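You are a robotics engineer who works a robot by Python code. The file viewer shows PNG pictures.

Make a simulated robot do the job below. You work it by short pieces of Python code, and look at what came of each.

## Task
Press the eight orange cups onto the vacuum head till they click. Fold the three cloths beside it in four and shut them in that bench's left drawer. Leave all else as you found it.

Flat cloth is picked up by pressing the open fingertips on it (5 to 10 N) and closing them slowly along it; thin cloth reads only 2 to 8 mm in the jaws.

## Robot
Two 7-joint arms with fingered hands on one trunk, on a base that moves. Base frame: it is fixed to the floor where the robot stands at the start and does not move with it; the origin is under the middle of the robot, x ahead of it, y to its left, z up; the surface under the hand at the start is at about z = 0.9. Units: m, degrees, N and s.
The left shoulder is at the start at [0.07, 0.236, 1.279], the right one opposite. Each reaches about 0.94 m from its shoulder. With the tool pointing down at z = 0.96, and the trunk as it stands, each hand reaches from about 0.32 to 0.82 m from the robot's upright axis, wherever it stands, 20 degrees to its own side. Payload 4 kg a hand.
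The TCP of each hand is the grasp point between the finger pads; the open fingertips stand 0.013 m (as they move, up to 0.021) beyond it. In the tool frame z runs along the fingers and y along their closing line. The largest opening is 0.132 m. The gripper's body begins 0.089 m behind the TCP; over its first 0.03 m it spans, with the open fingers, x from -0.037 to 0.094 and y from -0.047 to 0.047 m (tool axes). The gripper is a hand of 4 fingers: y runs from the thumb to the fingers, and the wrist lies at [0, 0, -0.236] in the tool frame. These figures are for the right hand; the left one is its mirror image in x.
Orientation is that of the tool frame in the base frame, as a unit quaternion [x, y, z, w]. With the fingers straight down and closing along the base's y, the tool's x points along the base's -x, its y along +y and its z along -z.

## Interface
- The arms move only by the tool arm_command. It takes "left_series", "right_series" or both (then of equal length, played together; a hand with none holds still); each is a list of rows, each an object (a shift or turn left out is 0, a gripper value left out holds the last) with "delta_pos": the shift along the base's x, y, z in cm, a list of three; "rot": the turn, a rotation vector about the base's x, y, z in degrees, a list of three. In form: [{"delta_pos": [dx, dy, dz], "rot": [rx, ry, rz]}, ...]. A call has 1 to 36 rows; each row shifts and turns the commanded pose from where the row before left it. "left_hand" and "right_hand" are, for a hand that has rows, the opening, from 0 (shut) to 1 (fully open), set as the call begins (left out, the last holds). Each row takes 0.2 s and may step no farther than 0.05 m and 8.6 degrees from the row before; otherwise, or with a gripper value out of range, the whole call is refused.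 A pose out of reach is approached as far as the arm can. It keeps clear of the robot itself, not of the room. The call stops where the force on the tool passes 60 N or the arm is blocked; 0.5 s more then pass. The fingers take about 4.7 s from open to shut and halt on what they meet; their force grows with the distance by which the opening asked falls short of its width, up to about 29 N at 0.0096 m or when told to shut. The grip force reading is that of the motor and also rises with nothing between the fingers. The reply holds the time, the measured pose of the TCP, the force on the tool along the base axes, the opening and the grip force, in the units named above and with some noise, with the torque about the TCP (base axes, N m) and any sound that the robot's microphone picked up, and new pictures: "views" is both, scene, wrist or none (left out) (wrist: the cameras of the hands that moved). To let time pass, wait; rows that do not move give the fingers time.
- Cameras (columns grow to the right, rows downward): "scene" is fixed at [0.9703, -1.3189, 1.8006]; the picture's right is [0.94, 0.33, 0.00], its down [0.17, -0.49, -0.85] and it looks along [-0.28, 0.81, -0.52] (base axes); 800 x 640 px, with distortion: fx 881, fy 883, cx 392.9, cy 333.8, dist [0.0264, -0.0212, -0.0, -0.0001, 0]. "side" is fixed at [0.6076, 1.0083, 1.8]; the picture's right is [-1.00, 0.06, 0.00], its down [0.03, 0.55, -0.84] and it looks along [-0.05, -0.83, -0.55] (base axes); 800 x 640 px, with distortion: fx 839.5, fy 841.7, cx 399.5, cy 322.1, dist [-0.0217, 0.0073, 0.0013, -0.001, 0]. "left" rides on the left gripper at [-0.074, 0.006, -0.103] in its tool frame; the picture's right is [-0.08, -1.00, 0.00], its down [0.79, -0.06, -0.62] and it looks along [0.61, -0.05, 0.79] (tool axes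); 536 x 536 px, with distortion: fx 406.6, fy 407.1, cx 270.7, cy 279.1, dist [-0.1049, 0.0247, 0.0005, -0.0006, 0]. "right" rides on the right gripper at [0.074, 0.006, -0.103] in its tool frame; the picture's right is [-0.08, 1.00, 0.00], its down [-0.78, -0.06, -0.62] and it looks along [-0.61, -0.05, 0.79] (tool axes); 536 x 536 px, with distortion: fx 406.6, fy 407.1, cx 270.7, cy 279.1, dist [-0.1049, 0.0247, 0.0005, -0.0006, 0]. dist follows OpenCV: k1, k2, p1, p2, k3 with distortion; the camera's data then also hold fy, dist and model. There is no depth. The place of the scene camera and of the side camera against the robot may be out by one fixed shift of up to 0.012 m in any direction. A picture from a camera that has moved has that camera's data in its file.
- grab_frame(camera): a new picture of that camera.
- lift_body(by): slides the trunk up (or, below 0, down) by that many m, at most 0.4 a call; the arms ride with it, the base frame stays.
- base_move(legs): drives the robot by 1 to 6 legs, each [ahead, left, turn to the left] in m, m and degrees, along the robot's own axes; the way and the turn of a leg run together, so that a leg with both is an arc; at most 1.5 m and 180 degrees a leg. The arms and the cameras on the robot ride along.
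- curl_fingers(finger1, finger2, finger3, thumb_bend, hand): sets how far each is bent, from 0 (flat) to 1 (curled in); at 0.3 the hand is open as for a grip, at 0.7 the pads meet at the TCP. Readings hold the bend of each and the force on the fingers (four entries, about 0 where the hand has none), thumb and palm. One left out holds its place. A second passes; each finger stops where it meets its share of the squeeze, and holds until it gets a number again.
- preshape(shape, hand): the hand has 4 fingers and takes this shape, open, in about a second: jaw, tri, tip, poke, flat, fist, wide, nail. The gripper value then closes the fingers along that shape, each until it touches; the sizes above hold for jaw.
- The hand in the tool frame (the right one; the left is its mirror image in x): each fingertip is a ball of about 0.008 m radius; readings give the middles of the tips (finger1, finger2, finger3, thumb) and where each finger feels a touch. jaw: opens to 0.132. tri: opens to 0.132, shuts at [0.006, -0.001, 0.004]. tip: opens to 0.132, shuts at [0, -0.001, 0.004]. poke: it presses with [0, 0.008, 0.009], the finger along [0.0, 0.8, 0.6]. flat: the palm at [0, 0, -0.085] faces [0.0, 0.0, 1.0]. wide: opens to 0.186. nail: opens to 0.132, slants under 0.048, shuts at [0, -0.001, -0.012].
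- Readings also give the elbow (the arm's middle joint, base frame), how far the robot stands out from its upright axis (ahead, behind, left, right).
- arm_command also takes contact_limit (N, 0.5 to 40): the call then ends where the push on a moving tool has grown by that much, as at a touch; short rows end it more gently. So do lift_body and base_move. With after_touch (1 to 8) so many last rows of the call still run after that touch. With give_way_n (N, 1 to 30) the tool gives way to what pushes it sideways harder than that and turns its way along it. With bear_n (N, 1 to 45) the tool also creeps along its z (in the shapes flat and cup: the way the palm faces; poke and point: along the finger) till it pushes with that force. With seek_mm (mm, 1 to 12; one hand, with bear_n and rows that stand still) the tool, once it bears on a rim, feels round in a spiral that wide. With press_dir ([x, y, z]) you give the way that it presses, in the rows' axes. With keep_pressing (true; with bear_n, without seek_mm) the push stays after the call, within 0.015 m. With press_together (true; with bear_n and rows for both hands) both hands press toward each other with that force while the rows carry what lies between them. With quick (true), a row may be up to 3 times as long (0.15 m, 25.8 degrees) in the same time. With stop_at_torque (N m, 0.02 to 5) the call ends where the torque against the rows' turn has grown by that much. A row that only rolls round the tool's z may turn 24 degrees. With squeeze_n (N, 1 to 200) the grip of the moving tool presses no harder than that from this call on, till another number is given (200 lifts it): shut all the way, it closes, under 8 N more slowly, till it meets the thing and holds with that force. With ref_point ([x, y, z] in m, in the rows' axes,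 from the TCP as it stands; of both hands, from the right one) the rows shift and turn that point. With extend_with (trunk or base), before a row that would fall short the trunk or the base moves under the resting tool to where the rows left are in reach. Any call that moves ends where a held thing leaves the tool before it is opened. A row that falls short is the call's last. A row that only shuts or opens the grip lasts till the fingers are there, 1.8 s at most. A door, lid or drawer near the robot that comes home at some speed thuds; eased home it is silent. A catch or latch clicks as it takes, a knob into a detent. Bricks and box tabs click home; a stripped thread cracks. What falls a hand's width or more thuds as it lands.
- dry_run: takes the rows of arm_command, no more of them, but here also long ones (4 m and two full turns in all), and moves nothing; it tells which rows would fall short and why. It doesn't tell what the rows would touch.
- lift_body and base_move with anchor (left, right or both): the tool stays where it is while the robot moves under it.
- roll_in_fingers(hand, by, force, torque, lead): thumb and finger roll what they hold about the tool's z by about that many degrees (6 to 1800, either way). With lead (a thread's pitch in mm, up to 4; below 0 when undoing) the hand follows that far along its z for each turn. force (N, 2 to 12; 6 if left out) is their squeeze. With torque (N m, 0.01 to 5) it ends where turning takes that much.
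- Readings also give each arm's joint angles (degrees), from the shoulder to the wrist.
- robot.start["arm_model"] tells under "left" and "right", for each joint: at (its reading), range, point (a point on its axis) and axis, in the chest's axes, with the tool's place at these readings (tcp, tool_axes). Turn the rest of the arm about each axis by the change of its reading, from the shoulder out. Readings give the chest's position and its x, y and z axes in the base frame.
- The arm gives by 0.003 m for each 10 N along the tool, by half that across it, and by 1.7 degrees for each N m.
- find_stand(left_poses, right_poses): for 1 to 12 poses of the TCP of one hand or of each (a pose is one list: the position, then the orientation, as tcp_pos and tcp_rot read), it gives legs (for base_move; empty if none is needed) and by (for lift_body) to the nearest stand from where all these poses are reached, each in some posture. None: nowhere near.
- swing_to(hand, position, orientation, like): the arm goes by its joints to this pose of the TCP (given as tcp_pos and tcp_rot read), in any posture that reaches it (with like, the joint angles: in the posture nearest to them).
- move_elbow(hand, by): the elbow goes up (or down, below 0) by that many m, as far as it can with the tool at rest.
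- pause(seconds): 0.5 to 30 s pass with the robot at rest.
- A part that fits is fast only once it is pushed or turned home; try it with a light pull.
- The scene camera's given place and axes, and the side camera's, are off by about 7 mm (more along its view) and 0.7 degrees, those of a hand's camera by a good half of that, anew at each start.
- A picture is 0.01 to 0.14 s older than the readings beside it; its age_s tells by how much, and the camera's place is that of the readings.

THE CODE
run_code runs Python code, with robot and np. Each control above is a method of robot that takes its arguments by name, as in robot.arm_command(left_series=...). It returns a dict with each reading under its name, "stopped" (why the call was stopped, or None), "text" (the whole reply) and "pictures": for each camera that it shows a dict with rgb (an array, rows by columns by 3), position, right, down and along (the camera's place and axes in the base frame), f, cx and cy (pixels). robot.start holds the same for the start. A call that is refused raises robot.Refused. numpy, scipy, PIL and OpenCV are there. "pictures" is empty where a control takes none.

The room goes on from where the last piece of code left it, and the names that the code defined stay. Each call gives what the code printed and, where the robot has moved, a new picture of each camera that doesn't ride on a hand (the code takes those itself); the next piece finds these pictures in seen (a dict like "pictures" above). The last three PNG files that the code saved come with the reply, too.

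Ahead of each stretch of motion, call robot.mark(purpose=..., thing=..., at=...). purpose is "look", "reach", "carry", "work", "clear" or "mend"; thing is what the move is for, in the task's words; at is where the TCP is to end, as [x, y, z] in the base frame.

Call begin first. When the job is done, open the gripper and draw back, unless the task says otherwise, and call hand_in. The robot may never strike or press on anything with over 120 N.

Request:
begin()

```text
The code runs in /workdir/runs/start0.
t: 0.0
left_tcp_pos: [0.4872, 0.0189, 1.1247]
left_tcp_rot: [-0.003, 1.0, 0.001, 0.002]
left_ft_force: [0.0, 0.0, 0.0]
left_moment: [0.0, 0.0, 0.0]
left_width: 0.1317
left_grip_force: 0.1
left_shape: jaw
left_bend: [0.3, 0.3, 0.3, 0.3]
left_finger forces: [0.0, 0.0, 0.0, 0.1, 0.1, 0.0]
left_fingertips: [[-0.0226, 0.0748, 0.0048], [0.0002, 0.0739, 0.0051], [0.0223, 0.0742, 0.0055], [-0.0003, -0.0764, 0.0036]]
left_joint angles: [123.8, 13.2, -104.9, 99.5, -77.9, 30.8, -94.3]
left_elbow: [0.361, 0.285, 1.4642]
right_tcp_pos: [0.5143, -0.4141, 1.0966]
right_tcp_rot: [0.004, 1.0, 0.0, -0.004]
right_ft_force: [0.0, 0.0, 0.0]
right_moment: [0.0, 0.0, 0.0]
right_width: 0.132
right_grip_force: 0.0
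right_shape: jaw
right_bend: [0.3, 0.3, 0.3, 0.3]
right_finger forces: [0.0, 0.0, 0.0, 0.0, 0.0, 0.1]
right_fingertips: [[0.0227, 0.0737, 0.0054], [-0.0007, 0.0749, 0.0044], [-0.0232, 0.0739, 0.0054], [0.0004, -0.0754, 0.0038]]
right_joint angles: [-34.7, 132.3, 29.4, 98.9, -71.2, 31.2, 37.7]
right_elbow: [0.232, -0.482, 1.465]
trunk travel left (down, up): [-0.758, 0.182]
robot x, y, heading: [-0.0001, 0.0034, 0.0]
stands out: [0.58, 0.29, 0.34, 0.57]
chest position: [0.0044, -0.0018, 1.2786]
chest axes: [[1.0, 0.0, -0.0035], [0.0, 1.0, 0.0013], [0.0035, -0.0013, 1.0]]
at 0 s; pictures: scene, side
```

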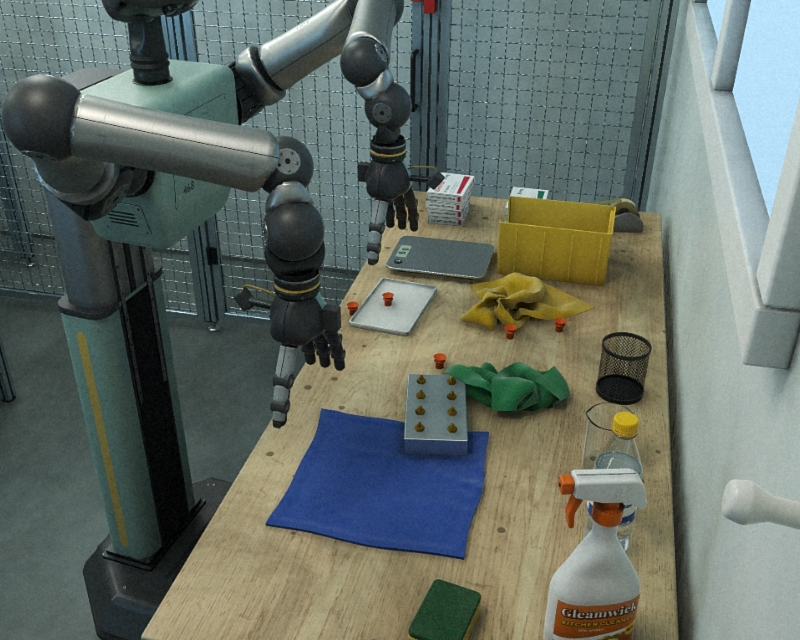

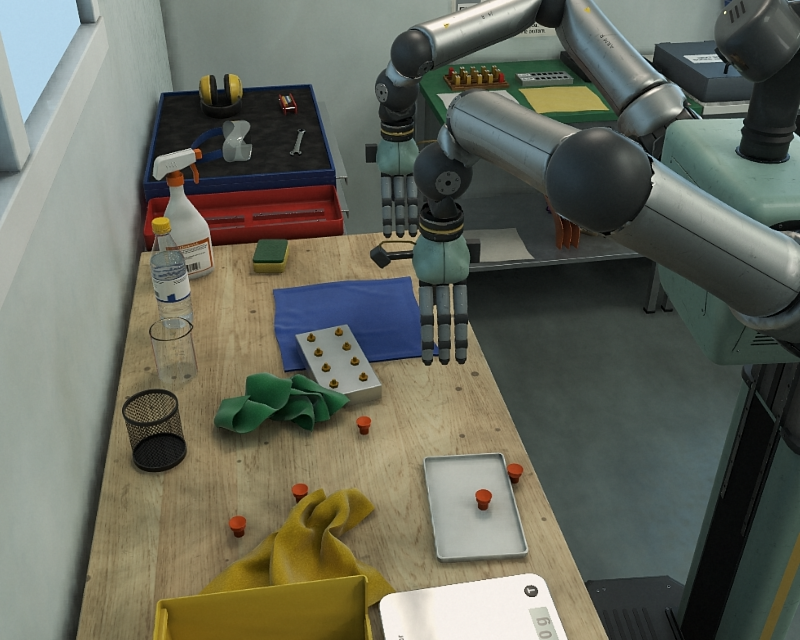

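```python
import numpy as np, cv2, json
from PIL import Image
print(robot.start.keys())
for k,v in robot.start.items():
    if k not in ('pictures','text'): print(k, v)
P={}
for c in ['scene','side','left','right']:
    r=robot.grab_frame(camera=c)
    p=r['pictures'][c]; P[c]=p
    print(c,{k:v for k,v in p.items() if k!='rgb'})
    Image.fromarray(p['rgb']).save(f'{c}0.png')
import os; print(os.getcwd())
print([m for m in dir(robot) if not m.startswith('_')])
```

```text
dict_keys(['stopped', 'text', 't', 'left_tcp_pos', 'left_tcp_rot', 'left_ft_force', 'left_moment', 'left_width', 'left_grip_force', 'left_shape', 'left_bend', 'left_finger forces', 'left_fingertips', 'left_joint angles', 'left_elbow', 'right_tcp_pos', 'right_tcp_rot', 'right_ft_force', 'right_moment', 'right_width', 'right_grip_force', 'right_shape', 'right_bend', 'right_finger forces', 'right_fingertips', 'right_joint angles', 'right_elbow', 'trunk travel left (down, up)', 'robot x, y, heading', 'stands out', 'chest position', 'chest axes', 'pictures', 'arm_model'])
stopped None
t 0.0
left_tcp_pos [0.4872, 0.0189, 1.1247]
left_tcp_rot [-0.003, 1.0, 0.001, 0.002]
left_ft_force [0.0, 0.0, 0.0]
left_moment [0.0, 0.0, 0.0]
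left_width 0.1317
left_grip_force 0.1
left_shape jaw
left_bend [0.3, 0.3, 0.3, 0.3]
left_finger forces [0.0, 0.0, 0.0, 0.1, 0.1, 0.0]
left_fingertips [[-0.0226, 0.0748, 0.0048], [0.0002, 0.0739, 0.0051], [0.0223, 0.0742, 0.0055], [-0.0003, -0.0764, 0.0036]]
left_joint angles [123.8, 13.2, -104.9, 99.5, -77.9, 30.8, -94.3]
left_elbow [0.361, 0.285, 1.4642]
right_tcp_pos [0.5143, -0.4141, 1.0966]
right_tcp_rot [0.004, 1.0, 0.0, -0.004]
right_ft_force [0.0, 0.0, 0.0]
right_moment [0.0, 0.0, 0.0]
right_width 0.132
right_grip_force 0.0
right_shape jaw
right_bend [0.3, 0.3, 0.3, 0.3]
right_finger forces [0.0, 0.0, 0.0, 0.0, 0.0, 0.1]
right_fingertips [[0.0227, 0.0737, 0.0054], [-0.0007, 0.0749, 0.0044], [-0.0232, 0.0739, 0.0054], [0.0004, -0.0754, 0.0038]]
right_joint angles [-34.7, 132.3, 29.4, 98.9, -71.2, 31.2, 37.7]
right_elbow [0.232, -0.482, 1.465]
trunk travel left (down, up) [-0.758, 0.182]
robot x, y, heading [-0.0001, 0.0034, 0.0]
stands out [0.58, 0.29, 0.34, 0.57]
chest position [0.0044, -0.0018, 1.2786]
chest axes [[1.0, 0.0, -0.0035], [0.0, 1.0, 0.0013], [0.0035, -0.0013, 1.0]]
arm_model {'left': {'at': [123.76, 13.19, -104.89, 99.51, -77.93, 30.78, -94.26], 'range': [[-66.0, 170.0], [-23.0, 147.0], [-147.0, 147.0], [2.0, 144.0], [-84.0, 84.0], [-115.0, 115.0], [-172.0, 172.0]], 'point': [[0.0655, 0.164, 0.0003], [0.0655, 0.2372, 0.0002], [0.1497, 0.2611, 0.0568], [0.3563, 0.2872, 0.1862], [0.4358, 0.0188, 0.1529], [0.4765, 0.022, 0.0859], [0.4772, 0.022, 0.0309]], 'axis': [[0.0, -1.0, 0.0013], [-0.5586, 0.0011, 0.8294], [-0.8076, -0.2289, -0.5435], [0.4912, 0.2491, -0.8347], [-0.8504, -0.0702, -0.5214], [-0.0816, 0.9967, -0.0011], [-0.0113, 0.0002, 0.9999]], 'slides': [False, False, False, False, False, False, False], 'tcp': [0.4792, 0.022, -0.1504], 'tool_axes':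 [[-0.9999, -0.0073, -0.0113], [-0.0073, 1.0, -0.0003], [0.0113, -0.0002, -0.9999]]}, 'right': {'at': [-34.66, 132.32, 29.37, 98.89, -71.19, 31.23, 37.68], 'range': [[-66.0, 170.0], [-23.0, 147.0], [-147.0, 147.0], [2.0, 144.0], [-84.0, 84.0], [-115.0, 115.0], [-172.0, 172.0]], 'point': [[0.0655, -0.1605, 0.0007], [0.0655, -0.2338, 0.0008], [0.1052, -0.3108, 0.0588], [0.2268, -0.48, 0.1879], [0.4823, -0.378, 0.1263], [0.5069, -0.4105, 0.0592], [0.5068, -0.4107, 0.0042]], 'axis': [[0.0, -1.0, 0.0013], [-0.8245, 0.0008, 0.5658], [0.381, -0.7386, 0.5561], [-0.0399, 0.5878, 0.808], [0.5191, -0.6788, 0.5194], [0.7953, 0.6062, -0.0027], [-0.0015, -0.0025, -1.0]], 'slides': [False, False, False, False, False, False, False], 'tcp': [0.5065, -0.4111, -0.1771], 'tool_axes': [[-1.0, 0.0064, 0.0015], [0.0064, 1.0, -0.0025], [-0.0015, -0.0025, -1.0]]}}
scene {'position': array([ 0.9703, -1.3189,  1.8006]), 'right': array([0.943 , 0.3329, 0.    ]), 'down': array([ 0.1732, -0.4907, -0.8539]), 'along': array([-0.2842,  0.8052, -0.5204]), 'f': 881.0, 'cx': 392.9, 'cy': 333.8, 'fy': 883.0, 'dist': array([ 0.0264, -0.0212, -0.    , -0.0001,  0.    ]), 'model': 'radial', 'age_s': 0.03}
side {'position': array([0.6076, 1.0083, 1.8   ]), 'right': array([-0.9983,  0.0578,  0.    ]), 'down': array([ 0.0318,  0.5492, -0.8351]), 'along': array([-0.0483, -0.8337, -0.5501]), 'f': 839.5, 'cx': 399.5, 'cy': 322.1, 'fy': 841.7, 'dist': array([-0.0217,  0.0073,  0.0013, -0.001 ,  0.    ]), 'model': 'radial', 'age_s': 0.035}
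left {'position': array([0.5602, 0.0246, 1.228 ]), 'right': array([ 0.0832, -0.9965, -0.0019]), 'down': array([-0.7868, -0.067 ,  0.6136]), 'along': array([-0.6116, -0.0496, -0.7896]), 'f': 406.6, 'cx': 270.7, 'cy': 279.1, 'fy': 407.1, 'dist': array([-0.1049,  0.0247,  0.0005, -0.0006,  0.    ]), 'model': 'radial', 'age_s': 0.038}
right {'position': array([ 0.4404, -0.4086,  1.1998]), 'right': array([ 8.510e-02,  9.964e-01, -6.000e-04]), 'down': array([ 0.7899, -0.0671,  0.6096]), 'along': array([ 0.6073, -0.0523, -0.7927]), 'f': 406.6, 'cx': 270.7, 'cy': 279.1, 'fy': 407.1, 'dist': array([-0.1049,  0.0247,  0.0005, -0.0006,  0.    ]), 'model': 'radial', 'age_s': 0.044}
/workdir/runs/start0
['Refused', 'start']
at 0 s; pictures: side0.png, left0.png, right0.png
```

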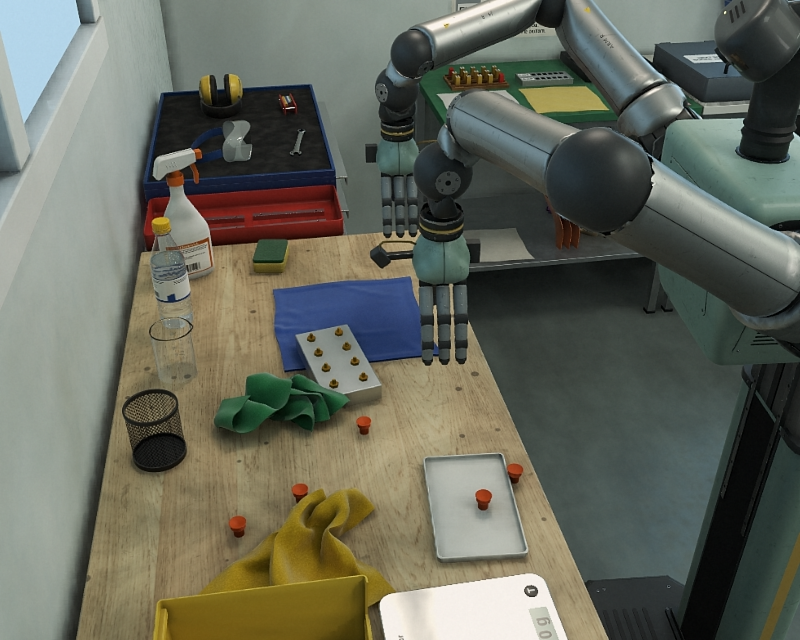

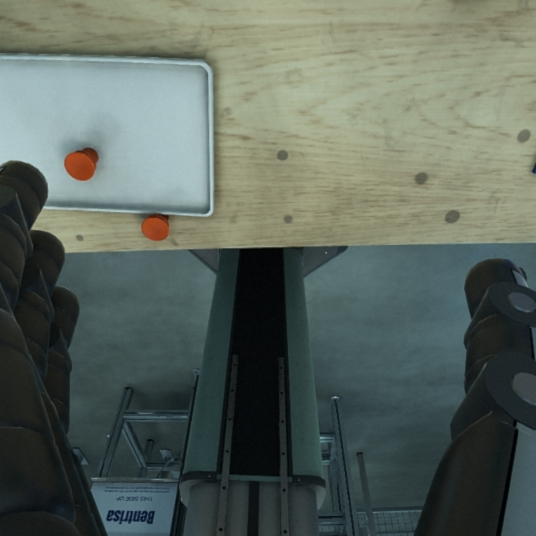

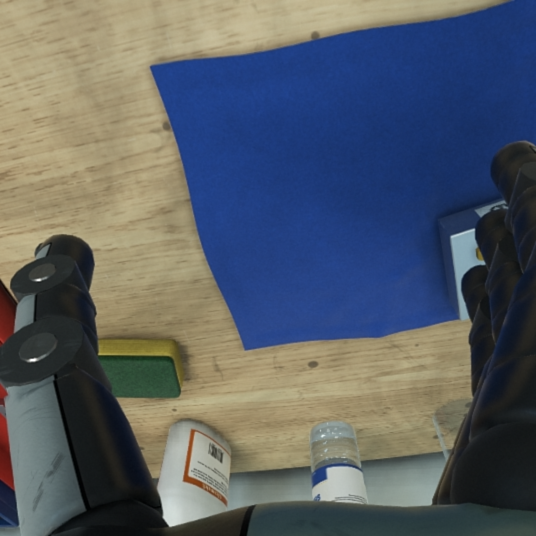

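```python
from scipy.spatial.transform import Rotation as Rot
def Kof(p): return np.array([[p['f'],0,p['cx']],[0,p.get('fy',p['f']),p['cy']],[0,0,1.]])
def Rof(p):
    R=np.array([p['right'],p['down'],p['along']],float)
    u,s,vt=np.linalg.svd(R); return u@vt
def ray(p,uv):
    x=cv2.undistortPointsIter(np.array([[uv]],float),Kof(p),np.array(p['dist'],float),None,None,(3,50,1e-9))[0,0]
    d=Rof(p).T@np.array([x[0],x[1],1]); return np.array(p['position'],float),d/np.linalg.norm(d)
def onz(p,uv,z):
    o,d=ray(p,uv); return o+d*(z-o[2])/d[2]
def proj(p,X):
    X=np.atleast_2d(np.array(X,float)); Xc=(X-np.array(p['position']))@Rof(p).T
    return cv2.projectPoints(Xc,np.zeros(3),np.zeros(3),Kof(p),np.array(p['dist'],float))[0][:,0]
def tri(obs):
    A=np.zeros((3,3));b=np.zeros(3);rs=[]
    for p,uv in obs:
        o,d=ray(p,uv);M=np.eye(3)-np.outer(d,d);A+=M;b+=M@o;rs.append((o,M))
    X=np.linalg.solve(A,b); return X,[round(float(np.linalg.norm(M@(X-o))),4) for o,M in rs]
def crop(p,box,s,name,grid=None):
    im=p['rgb'] if isinstance(p,dict) else p
    x0,y0,x1,y1=box
    c=cv2.resize(np.ascontiguousarray(im[y0:y1,x0:x1]),None,fx=s,fy=s,interpolation=cv2.INTER_CUBIC)
    if grid:
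        for x in range((x0//grid+1)*grid,x1,grid):
            X=int((x-x0+.5)*s); cv2.line(c,(X,0),(X,8),(255,255,0),1); cv2.putText(c,str(x),(X-12,20),0,0.4,(255,255,0),1)
        for y in range((y0//grid+1)*grid,y1,grid):
            Y=int((y-y0+.5)*s); cv2.line(c,(0,Y),(8,Y),(255,255,0),1); cv2.putText(c,str(y),(10,Y+4),0,0.4,(255,255,0),1)
    Image.fromarray(c).save(name); return c
def avg(cam,n=6):
    ps=[robot.grab_frame(camera=cam)['pictures'][cam] for i in range(n)]
    p=dict(ps[-1]); p['rgb']=np.mean([q['rgb'].astype(float) for q in ps],0).round().astype(np.uint8); return p
def ortho(p,z,xr,yr,res=0.001,name=None,grid=0.05):
    # top view: up = +x, left = +y
    xs=np.arange(xr[1],xr[0],-res); ys=np.arange(yr[1],yr[0],-res)
    Y,X=np.meshgrid(ys,xs); pts=np.stack([X.ravel(),Y.ravel(),np.full(X.size,z)],1)
    Xc=(pts-np.array(p['position']))@Rof(p).T
    x=Xc[:,0]/Xc[:,2];y=Xc[:,1]/Xc[:,2];k1,k2,p1,p2,k3=p['dist'];r2=x*x+y*y
    f=1+k1*r2+k2*r2*r2
    xd=x*f+2*p1*x*y+p2*(r2+2*x*x); yd=y*f+p1*(r2+2*y*y)+2*p2*x*y
    u=(xd*p['f']+p['cx']);v=(yd*p['fy']+p['cy']); u[Xc[:,2]<=0]=-1
    im=cv2.remap(p['rgb'],u.reshape(X.shape).astype(np.float32),v.reshape(X.shape).astype(np.float32),cv2.INTER_CUBIC)
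    if grid:
        ov=im.copy()
        for gx in np.arange(np.ceil(xr[0]/grid),xr[1]/grid)*grid:
            r=int(round((xr[1]-gx)/res)); cv2.line(ov,(0,r),(im.shape[1],r),(255,255,255),1); cv2.putText(im,f'{gx:.2f}',(2,r-2),0,0.4,(255,0,255),1);cv2.putText(ov,f'{gx:.2f}',(2,r-2),0,0.4,(255,0,255),1)
        for gy in np.arange(np.ceil(yr[0]/grid),yr[1]/grid)*grid:
            c=int(round((yr[1]-gy)/res)); cv2.line(ov,(c,0),(c,im.shape[0]),(255,255,255),1); cv2.putText(im,f'{gy:.2f}',(c+2,12),0,0.4,(255,0,255),1);cv2.putText(ov,f'{gy:.2f}',(c+2,12),0,0.4,(255,0,255),1)
        im=cv2.addWeighted(im,0.75,ov,0.25,0)
    if name: Image.fromarray(im).save(name)
    return im
S0=avg('scene',10); D0=avg('side',10); L0=avg('left',6); R0=avg('right',6)
crop(S0,(330,240,630,480),4,'a.png',20); crop(D0,(190,300,550,620),3,'b.png',20)
```

```text
at 0 s; pictures: a.png, b.png
```

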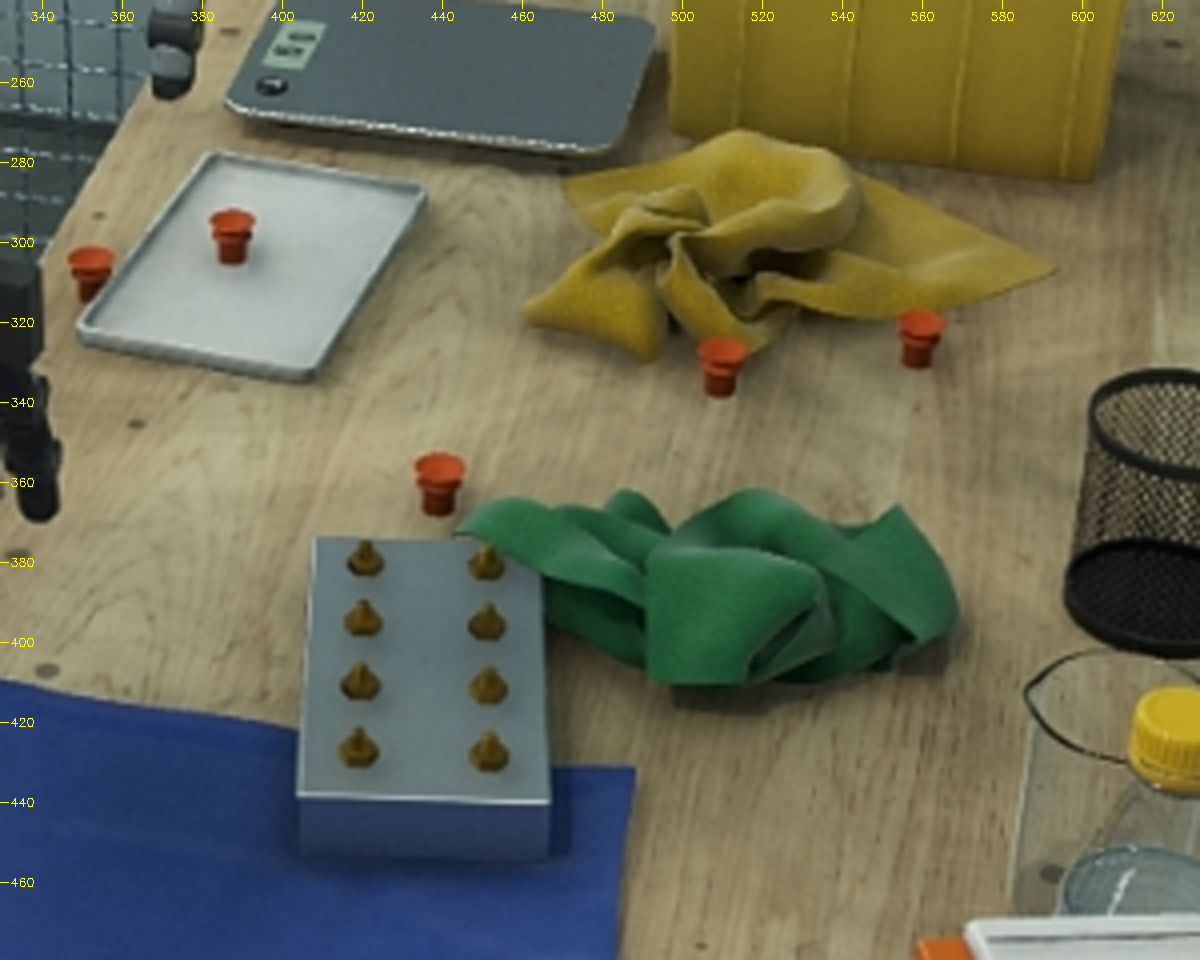

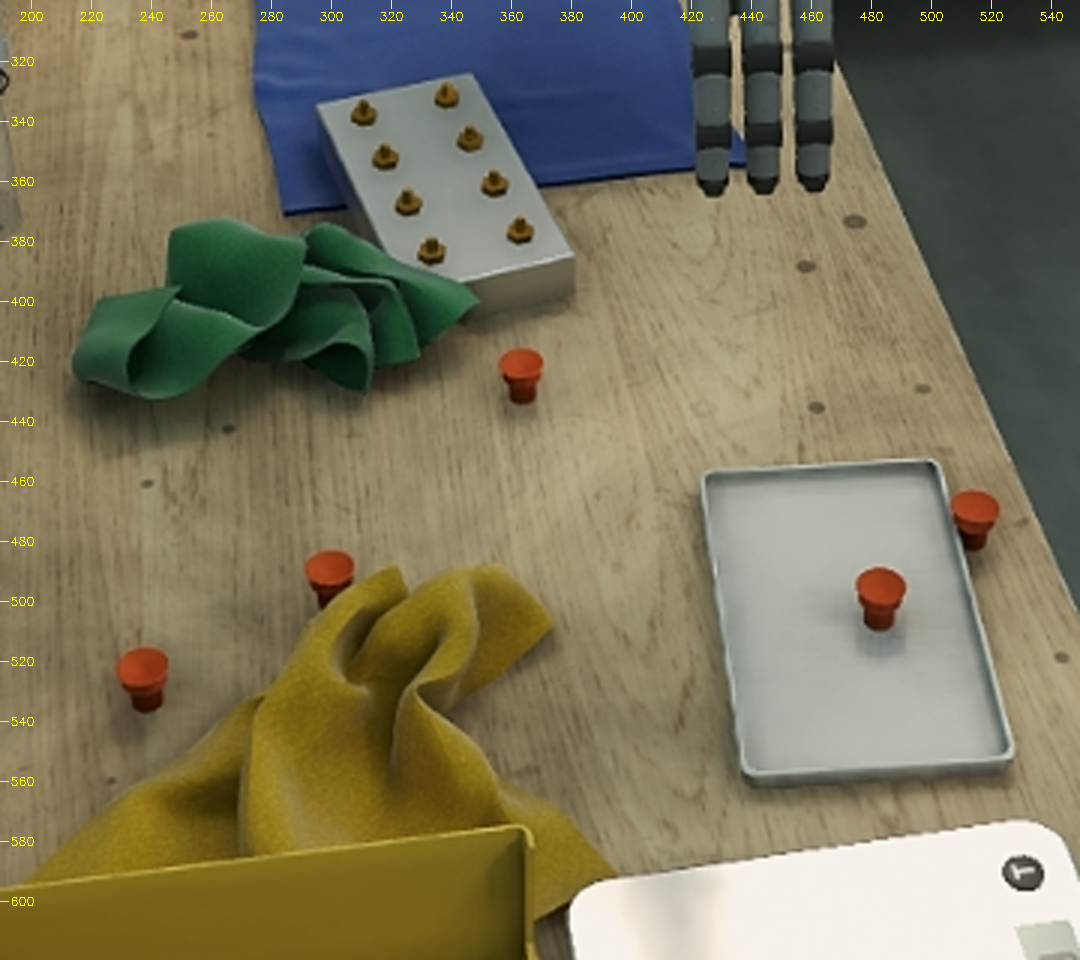

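```python
def sa(x,y): return (330+x/4-.5,240+y/4-.5)
def sb(x,y): return (190+x/3-.5,300+y/3-.5)
pairs={'cupA(tray)':(sa(232,220),sb(880,583)),'cupB(edge)':(sa(91,258),sb(974,505)),'cupC':(sa(440,465),sb(521,363)),'cupD':(sa(722,349),sb(329,565)),'cupE':(sa(921,321),sb(142,664)),
'h1':(sa(314,538),sb(573,254)),'h3':(sa(298,795),sb(470,74)),'h4':(sa(549,802),sb(318,105)),
'n11':(sa(366,543),sb(521,217)),'n12':(sa(487,548),sb(432,238)),'n41':(sa(358,730),sb(447,85)),'n42':(sa(490,735),sb(363,103)),
'blue c':(sa(635,768),sb(284,214)),'ytip':(sa(526,310),sb(553,625)),'gtip':(sa(455,533),sb(481,299))}
for k,(a,b) in pairs.items():
    X,e=tri([(S0,a),(D0,b)]); print(k,X.round(4),e)
print(tri([(S0,(267,524)),(R0,(151,66))]),tri([(S0,(464,558)),(R0,(245,350))]),tri([(D0,(274,289)),(R0,(245,350))]))
print(tri([(S0,pairs['cupA(tray)'][0]),(D0,pairs['cupA(tray)'][1]),(L0,(79,166))]))
print(tri([(S0,pairs['cupB(edge)'][0]),(D0,pairs['cupB(edge)'][1]),(L0,(154,228))]))
ortho(S0,0.9,(0.25,1.1),(-0.8,0.8),0.00125,'a.png');ortho(D0,0.9,(0.25,1.1),(-0.8,0.8),0.00125,'b.png')
crop(S0,(360,150,680,300),4,'c.png',20)
```

```text
cupA(tray) [0.4391 0.1535 0.9396] [0.0001, 0.0001]
cupB(edge) [0.3841 0.0993 0.9359] [0.0005, 0.0005]
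cupC [ 0.6042 -0.0234  0.9349] [0.0016, 0.0016]
cupD [0.7005 0.1207 0.9342] [0.0007, 0.0007]
cupE [0.7846 0.1794 0.9338] [0.0, 0.0]
h1 [ 0.5728 -0.1078  0.9414] [0.0021, 0.0021]
h3 [ 0.6277 -0.2861  0.9462] [0.0036, 0.0036]
h4 [ 0.7201 -0.257   0.946 ] [0.0027, 0.0027]
n11 [ 0.6014 -0.1243  0.9559] [0.0018, 0.0018]
n12 [ 0.6509 -0.1091  0.9548] [0.0018, 0.0018]
n41 [ 0.6416 -0.255   0.9592] [0.0032, 0.0032]
n42 [ 0.6913 -0.2395  0.9585] [0.0033, 0.0033]
blue c [ 0.7387 -0.1875  0.9169] [0.0028, 0.0028]
ytip [0.5947 0.1511 0.9186] [0.0001, 0.0001]
gtip [ 0.626  -0.0763  0.9365] [0.0005, 0.0005]
(array([ 0.48265638, -0.49101489,  0.90547437]), [0.0029, 0.0029]) (array([ 0.76747853, -0.46110867,  0.90160057]), [0.005, 0.005]) (array([ 0.7720319 , -0.46836279,  0.90595811]), [0.0108, 0.0108])
(array([0.43748623, 0.15642761, 0.94134658]), [0.0031, 0.0023, 0.0043])
(array([0.38322159, 0.10368665, 0.93748002]), [0.0035, 0.0027, 0.0042])
at 0 s; pictures: a.png, b.png, c.png
```

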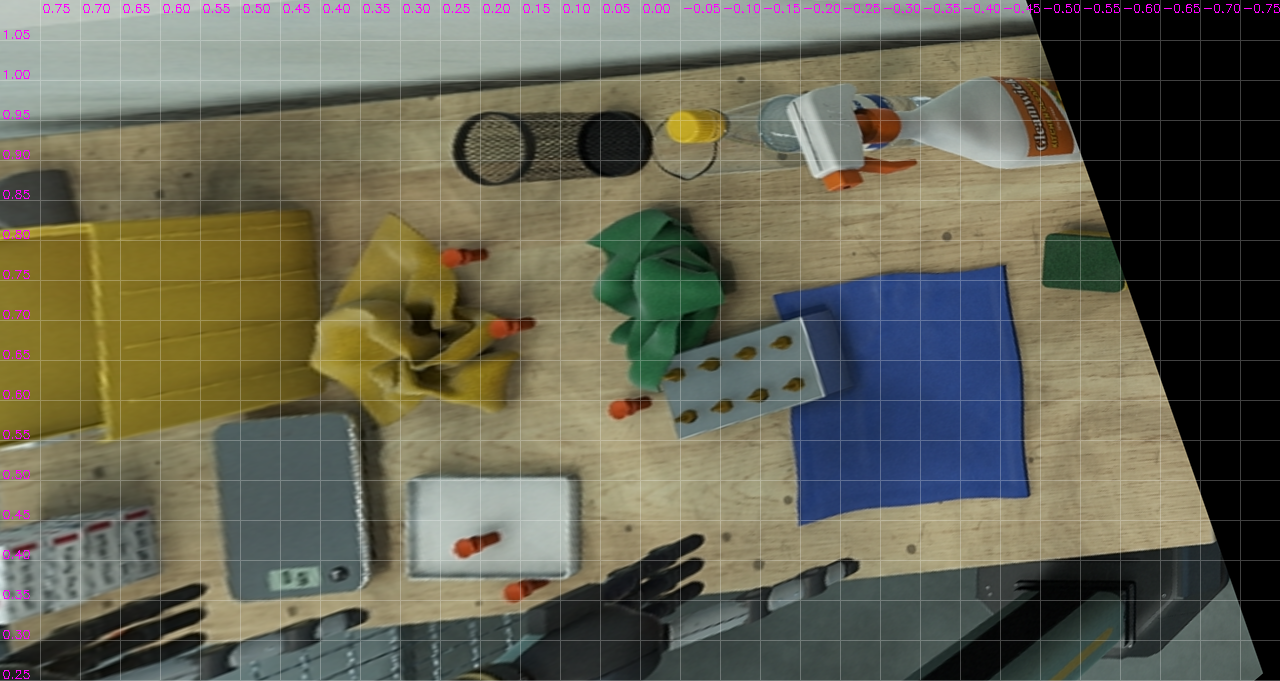

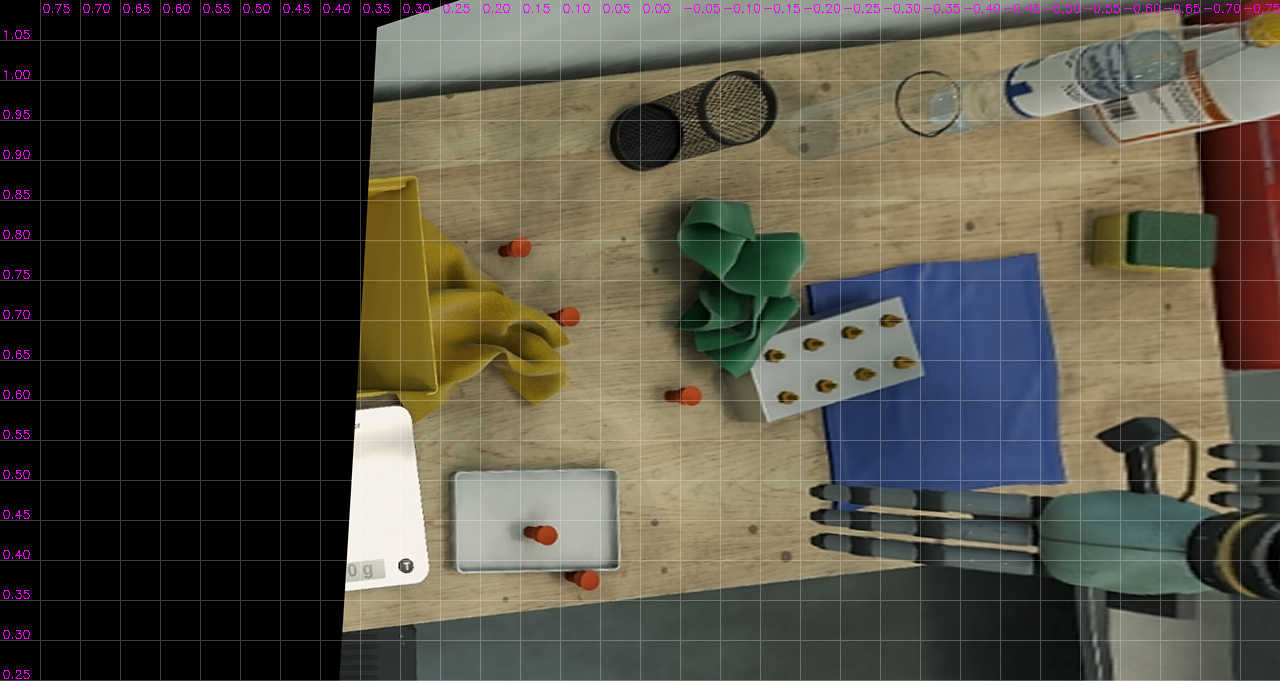

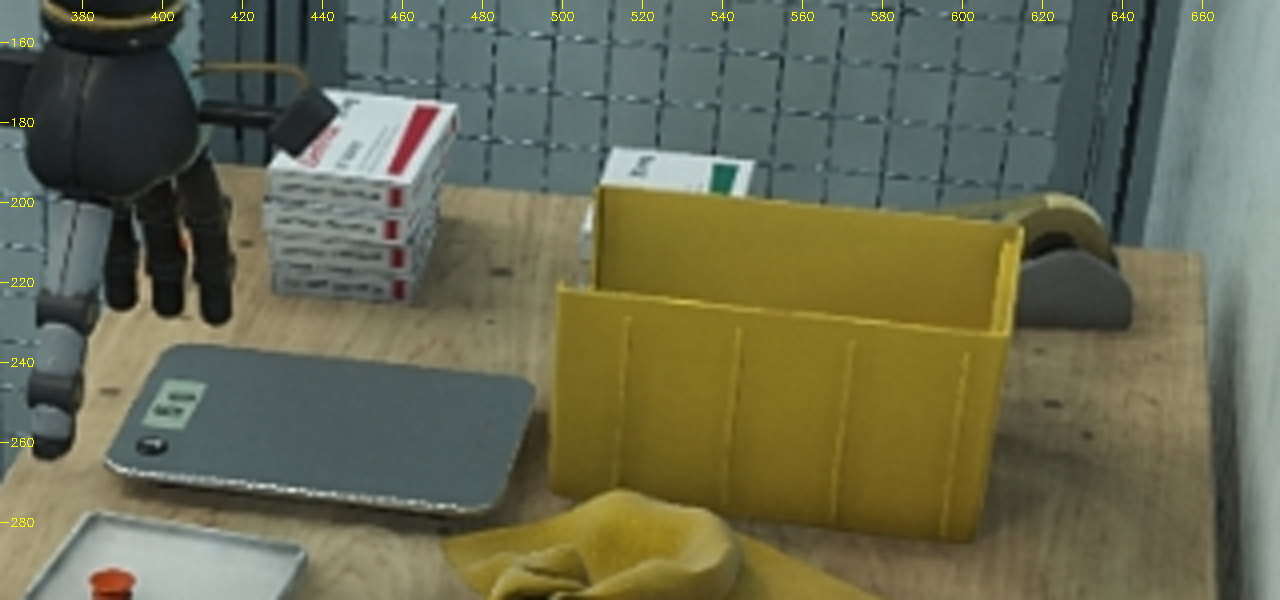

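```python
crop(S0,(380,185,440,235),14,'a.png',10); crop(D0,(400,30,680,290),4,'b.png',20); crop(D0,(130,60,380,290),4,'c.png',20)
print(onz(S0,(405,210),0.93))
def orange(p,minA=3):
    im=p['rgb'].astype(int); r,g,b=im[...,0],im[...,1],im[...,2]
    m=((r>90)&(r>1.9*g)&(g>1.0*b)).astype(np.uint8)
    n,l,st,ce=cv2.connectedComponentsWithStats(m)
    return [(ce[i].round(1),st[i]) for i in range(1,n) if st[i,4]>=minA]
for p in (S0,D0):
    for c,s in orange(p): print(c,s)
    print()
```

```text
[0.32819439 0.58975776 0.93      ]
[428.8   5. ] [424   0  10  12 103]
[387.1 296.3] [383 293   9   9  50]
[352.1 305.1] [348 302  10   8  57]
[559.4 321.4] [555 318  11   9  70]
[509.7 328.5] [505 325  11   9  75]
[439.1 357.6] [434 354  11   9  77]
[566.8 484.7] [561 476  13  18 163]
[571.1 510. ] [566 497  12  30 203]
[612.  504.5] [611 504   3   2   6]
[607.7 517.6] [596 510  25  16 294]
[563.6 627.5] [555 613  24  23 242]
[624.  623.7] [623 623   3   2   3]
[615.4 626.4] [613 625   7   4  14]
[606.4 627.5] [604 627   6   2  10]

[451.   68.5] [450  68   3   2   6]
[501.4  77.2] [500  73   4  10  31]
[280.7  98. ] [280  97   2   3   3]
[197.8 154.4] [195 152   6   6  29]
[195.1 173.1] [192 165   6  17  43]
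[176.  179.4] [169 172  14  14 137]
[254.7 194.4] [187 186 141  19 975]
[162.3 200. ] [156 197  13   7  58]
[148.6 221. ] [144 200  10  36 215]
[273.1 216.7] [ 200  201  143   33 2382]
[339. 207.] [339 206   1   3   3]
[155.  213.7] [154 213   3   3   7]
[202.8 240.8] [198 239  10   5  20]
[363.7 421.7] [357 417  14  12 123]
[514.7 469.6] [508 464  15  14 150]
[299.5 489.1] [292 484  16  11 144]
[483.4 496. ] [476 490  16  15 164]
[237.3 522.6] [229 516  17  15 181]
at 0 s; pictures: a.png, b.png, c.png
```

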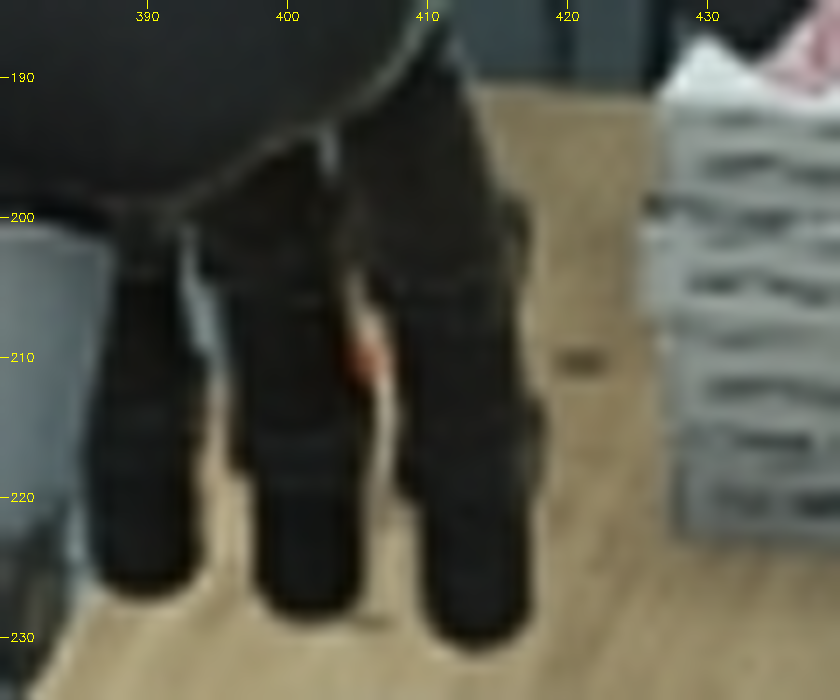

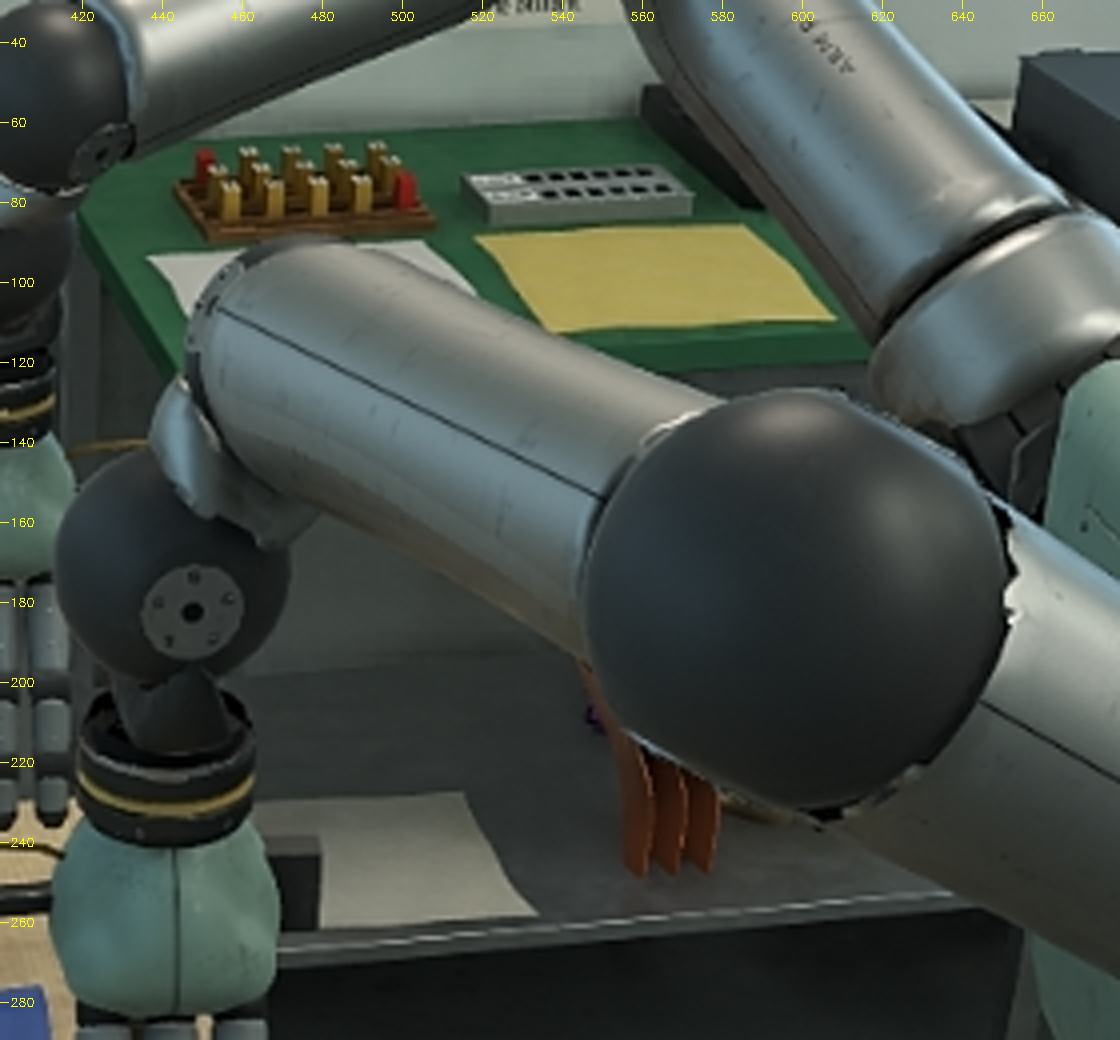

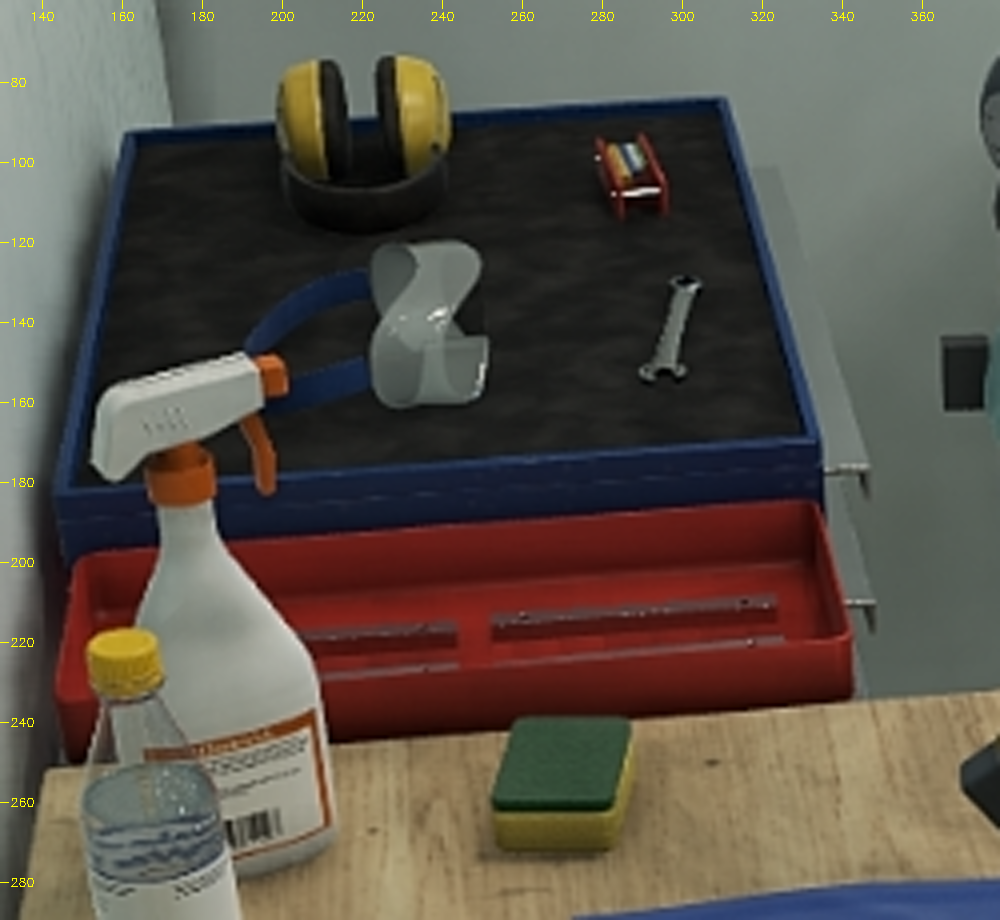

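```python
from scipy.spatial.transform import Slerp
LAST=dict(robot.start)
def upd(r):
    global LAST
    for k,v in r.items():
        if k not in('pictures',): LAST[k]=v
    return r
def meas(h): return np.array(LAST[h+'_tcp_pos'],float),Rot.from_quat(LAST[h+'_tcp_rot'])
CMD={h:meas(h) for h in('left','right')}
def sync(h=None):
    for k in ([h] if h else ['left','right']): CMD[k]=meas(k)
DOWN=Rot.from_quat([0,1,0,0])
def ori(yaw,tilt=0,roll=0):
    # yaw about base z from the default; tilt about tool y, roll about tool x
    return Rot.from_euler('z',yaw,degrees=True)*DOWN*Rot.from_euler('y',tilt,degrees=True)*Rot.from_euler('x',roll,degrees=True)
def dense(start,wps,v,w,blend):
    ps=[np.array(start[0],float)];Rs=[start[1]]
    for p,R in wps:
        ps.append(np.array(p,float) if p is not None else ps[-1]); Rs.append(R if R is not None else Rs[-1])
    c=[0]
    for i in range(1,len(ps)):
        c.append(c[-1]+max(np.linalg.norm(ps[i]-ps[i-1])/v,np.degrees((Rs[i]*Rs[i-1].inv()).magnitude())/w,1e-3))
    c=np.array(c); ps=np.array(ps); sl=Slerp(c,Rot.concatenate(Rs))
    def f(s):
        s=float(np.clip(s,0,c[-1])); b=min(blend,s,c[-1]-s)
        ss=np.clip(s+np.linspace(-b,b,9),0,c[-1])
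        p=np.array([np.interp(ss,c,ps[:,k]).mean() for k in range(3)])
        return p,sl([s])[0]
    return f,c[-1]
def prof(n):
    if n<=2: return np.arange(1,n+1)/n
    wv=np.ones(n); wv[0]=wv[-1]=0.45
    if n>6: wv[0]=wv[-1]=0.35; wv[1]=wv[-2]=0.75
    return np.cumsum(wv)/wv.sum()
def nrows(L):
    n=max(1,int(np.ceil(L-1e-6)))
    while np.max(np.diff(np.r_[0,prof(n)]))*L>1.0001: n+=1
    return n
def torows(start,poses):
    rows=[];p0,R0=start
    for p,R in poses:
        rows.append({'delta_pos':[round(float(x),4) for x in (p-p0)*100],'rot':[round(float(x),4) for x in (R*R0.inv()).as_rotvec(degrees=True)]}); p0,R0=p,R
    return rows
def plan(paths,v=0.04,w=8.0,blend=0.8,n=None,starts=None):
    starts=starts or CMD
    fs={h:dense(starts[h],wp,v,w,blend) for h,wp in paths.items()}
    N=n or max(nrows(L) for f,L in fs.values())
    poses={h:[f(s*L) for s in prof(N)] for h,(f,L) in fs.items()}
    return poses
Z0={'delta_pos':[0,0,0],'rot':[0,0,0]}
def brief(r,hs=('left','right')):
    for h in hs:
        p,R=meas(h)
        print(h,'pos',p.round(4),'cmd-meas mm',((CMD[h][0]-p)*1000).round(1),'dR',round(np.degrees((CMD[h][1]*R.inv()).magnitude()),1),'F',LAST[h+'_ft_force'],'w',LAST[h+'_width'],'g',LAST[h+'_grip_force'],'ff',LAST[h+'_finger forces'],'q',LAST[h+'_joint angles'])
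    extra={k:v for k,v in r.items() if not k.startswith(('left_','right_')) and k not in('text','pictures','chest axes','stands out','chest position','robot x, y, heading','trunk travel left (down, up)')}
    print(extra)
    ls=[l for l in r['text'].split('\n') if not l.startswith(('left_','right_','t:','chest','stands out','robot x','trunk travel'))]
    if ls: print('TEXT:',' | '.join(ls))
def play(poses,hold=0,quiet=False,**kw):
    hs=list(poses); N=len(poses[hs[0]]); i=0
    poses={h:list(poses[h])+[poses[h][-1]]*hold for h in hs}; N+=hold
    while i<N:
        j=min(N,i+36)
        a={h+'_series':torows(CMD[h],poses[h][i:j]) for h in hs}
        r=upd(robot.arm_command(**a,**kw))
        for h in hs: CMD[h]=poses[h][j-1]
        i=j
        if r['stopped']: break
    if not quiet or r['stopped']: brief(r,hs)
    if r['stopped'] or 'bear_n' in kw or 'give_way_n' in kw:
        for h in hs: sync(h)
    return r
def go(left=None,right=None,v=0.04,w=8.0,blend=0.8,n=None,hold=0,**kw):
    paths={h:x for h,x in(('left',left),('right',right)) if x is not None}
    return play(plan(paths,v,w,blend,n),hold=hold,**kw)
def dry(left=None,right=None,v=0.045,w=8.0,show=True):
    paths={h:x for h,x in(('left',left),('right',right)) if x is not None}
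    poses=plan(paths,v,w)
    if len(list(poses.values())[0])>36: poses=plan(paths,v,w,n=36)
    r=robot.dry_run(**{h+'_series':torows(CMD[h],poses[h]) for h in poses})
    if show: print('DRY:',r['text'][:700])
    return r
for nm,uv in dict(b1=(427,221),b2=(462,224),bin1=(498,272),bin2=(603,283),far1=(412,191),far2=(660,213)).items(): print(nm,onz(S0,uv,0.91).round(3))
r=dry(left=[((0.42,0.3,1.15),ori(90)),((0.33,0.58,1.1),ori(175)),((0.33,0.59,0.92),None)]); print(r.keys())
dry(right=[((0.6,-0.02,1.05),ori(17)),((0.6,-0.02,0.92),None)])
for nm,p,y in [('n42',(0.69,-0.24),17),('D',(0.70,0.12),30),('A',(0.44,0.154),30),('B',(0.384,0.1),30)]:
    print(nm);dry(left=[((0.33,0.58,1.1),ori(100))],right=[((*p,1.05),ori(y)),((*p,0.925),None)])
for nm,p,y in [('E',(0.785,0.18),150),('n12',(0.65,-0.11),120),('n22',(0.665,-0.152),120),('n21',(0.615,-0.167),120),('n32',(0.678,-0.196),120)]:
    print(nm);dry(left=[((*p,1.05),ori(y)),((*p,0.945),None)])
```

```text
b1 [0.386 0.588 0.91 ]
b2 [0.472 0.599 0.91 ]
bin1 [0.615 0.381 0.91 ]
bin2 [0.839 0.406 0.91 ]
far1 [0.291 0.758 0.91 ]
far2 [0.92  0.826 0.91 ]
DRY: left hand would fall short: row 16, 17, 18, 19, 20, 21, 22, 23 (row 16: joint 3, 5 at its end (1 is at the shoulder); short by 0.028 m and 8.0 degrees; another posture of the arm reaches the last pose; with extend_with the robot looks for a place from which the rows are in reach)
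left fingertips at the last pose, as now bent (base frame): [[0.299, 0.52, 0.916], [0.322, 0.518, 0.916], [0.345, 0.516, 0.916], [0.335, 0.667, 0.917]]
dict_keys(['stopped', 'text', 'left hand would fall short', 'left fingertips at the last pose, as now bent (base frame)', 'pictures'])
DRY: right hand would fall short: row 6, 7, 8, 9, 10, 11, 12, 13 (row 6: joint 1, 2, 5 at its end (1 is at the shoulder); short by 0.006 m and 0.0 degrees; the last pose is in reach with the trunk moved by 0.05 m; with extend_with the robot looks for a place from which the rows are in reach)
right fingertips at the last pose, as now bent (base frame): [[0.555, 0.045, 0.916], [0.577, 0.051, 0.916], [0.599, 0.058, 0.916], [0.621, -0.091, 0.917]]
n42
DRY: left hand would fall short: row 10, 11, 12, 13, 14, 15 (row 10: joint 3, 5 at its end (1 is at the shoulder); short by 0.034 m and 6.0 degrees; another posture of the arm reaches the last pose; with extend_with the robot looks for a place from which the rows are in reach)
right hand would fall short: row 7, 8, 9, 10, 11, 13, 15 (row 7: joint 1, 2, 5 at its end (1 is at the shoulder); short by 0.011 m and 1.0 degrees; another posture of the arm reaches the last pose; with extend_with the robot looks for a place from which the rows are in reach)
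left fingertips at the last pose, as now bent (base frame): [[0.252, 0.591, 1.095], [0.256, 0.568, 1.095], [0.26, 0.546, 1.095], [0.404, 0.595, 1.096]
D
DRY: left hand would fall short: row 12, 13, 14, 15, 16, 17, 18 (row 12: joint 3, 5 at its end (1 is at the shoulder); short by 0.032 m and 5.0 degrees; another posture of the arm reaches the last pose; with extend_with the robot looks for a place from which the rows are in reach)
right hand would fall short: row 6, 7, 8, 9, 10, 11, 12, 13, 14, 15, 17 (row 6: joint 2, 5 at its end (1 is at the shoulder); short by 0.021 m and 1.0 degrees; no clear posture reaches the last pose from here; it does with the base 0.0 m ahead and 0.2 to the left; with extend_with the robot looks for a place from which the rows are in reach)
left fingertips at the last pose, as now bent (base frame): [[0.252, 0.591, 1.0
A
DRY: left hand would fall short: row 12, 13, 14, 15, 16, 17, 18 (row 12: joint 3, 5 at its end (1 is at the shoulder); short by 0.032 m and 5.0 degrees; another posture of the arm reaches the last pose; with extend_with the robot looks for a place from which the rows are in reach)
right hand would fall short: row 8, 9, 10, 11, 12, 13, 14, 15, 16, 17 (row 8: joint 1, 2, 5 at its end (1 is at the shoulder); short by 0.033 m and 2.0 degrees; another posture of the arm reaches the last pose; with extend_with the robot looks for a place from which the rows are in reach)
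left fingertips at the last pose, as now bent (base frame): [[0.252, 0.591, 1.096], [0.256, 0.568, 1.096], [0.26, 0.545, 1.096], [0.4
B
DRY: left hand would fall short: row 11, 12, 13, 14, 15, 16, 17 (row 11: joint 3, 5 at its end (1 is at the shoulder); short by 0.019 m and 3.0 degrees; another posture of the arm reaches the last pose; with extend_with the robot looks for a place from which the rows are in reach)
right hand would fall short: row 8, 9, 10, 11, 12, 13, 14, 15, 16 (row 8: joint 1, 2, 5 at its end (1 is at the shoulder); short by 0.011 m and 1.0 degrees; another posture of the arm reaches the last pose; with extend_with the robot looks for a place from which the rows are in reach)
left fingertips at the last pose, as now bent (base frame): [[0.252, 0.591, 1.096], [0.256, 0.568, 1.096], [0.26, 0.545, 1.096], [0.404, 
E
DRY: left hand would fall short: row 16, 17, 18, 19, 20 (row 16: joint 3 at its end (1 is at the shoulder); short by 0.015 m and 6.0 degrees; no clear posture reaches the last pose from here; it does with the base 0.1 m ahead and 0.0 to the left; it does with the tool turned by [8.0, -29.0, 0.0] degrees about the base axes; with extend_with the robot looks for a place from which the rows are in reach)
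left fingertips at the last pose, as now bent (base frame): [[0.727, 0.128, 0.94], [0.747, 0.116, 0.94], [0.767, 0.105, 0.94], [0.822, 0.246, 0.941]]
n12
DRY: left hand would fall short: row 15, 16, 17 (row 15: the arm would meet the robot's body; short by 0.014 m and 8.0 degrees; no clear posture reaches the last pose from here; it does with the base 0.1 m ahead and 0.0 to the left; it does with the tool turned by [-4.0, -14.0, 0.0] degrees about the base axes; with extend_with the robot looks for a place from which the rows are in reach)
left fingertips at the last pose, as now bent (base frame): [[0.572, -0.126, 0.941], [0.584, -0.146, 0.941], [0.596, -0.166, 0.941], [0.714, -0.071, 0.942]]
n22
DRY: left hand would fall short: row 12, 13, 14, 15, 16, 17 (row 12: the arm would meet the robot's body; short by 0.006 m and 3.0 degrees; no clear posture reaches the last pose from here; it does with the base 0.071 m ahead and -0.071 to the left; it does with the tool turned by [-8.0, -29.0, 0.0] degrees about the base axes; with extend_with the robot looks for a place from which the rows are in reach)
left fingertips at the last pose, as now bent (base frame): [[0.588, -0.168, 0.941], [0.6, -0.188, 0.941], [0.611, -0.208, 0.941], [0.73, -0.113, 0.942]]
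n21
DRY: left hand would fall short: row 14, 15, 16, 17 (row 14: the arm would meet the robot's body; short by 0.015 m and 8.0 degrees; no clear posture reaches the last pose from here; it does with the base 0.1 m ahead and 0.0 to the left; it does with the tool turned by [-4.0, -14.0, 0.0] degrees about the base axes; with extend_with the robot looks for a place from which the rows are in reach)
left fingertips at the last pose, as now bent (base frame): [[0.538, -0.183, 0.941], [0.549, -0.203, 0.941], [0.561, -0.223, 0.941], [0.679, -0.128, 0.942]]
n32
DRY: left hand would fall short: row 11, 12, 13, 14, 15, 16, 17 (row 11: the arm would meet the robot's body; short by 0.019 m and 8.0 degrees; no clear posture reaches the last pose from here; it does with the base 0.2 m ahead and 0.0 to the left; it does with the tool turned by [-8.0, -29.0, 0.0] degrees about the base axes; with extend_with the robot looks for a place from which the rows are in reach)
left fingertips at the last pose, as now bent (base frame): [[0.601, -0.213, 0.941], [0.612, -0.232, 0.941], [0.624, -0.252, 0.941], [0.742, -0.157, 0.942]]
at 0 s; pictures: scene, side
```

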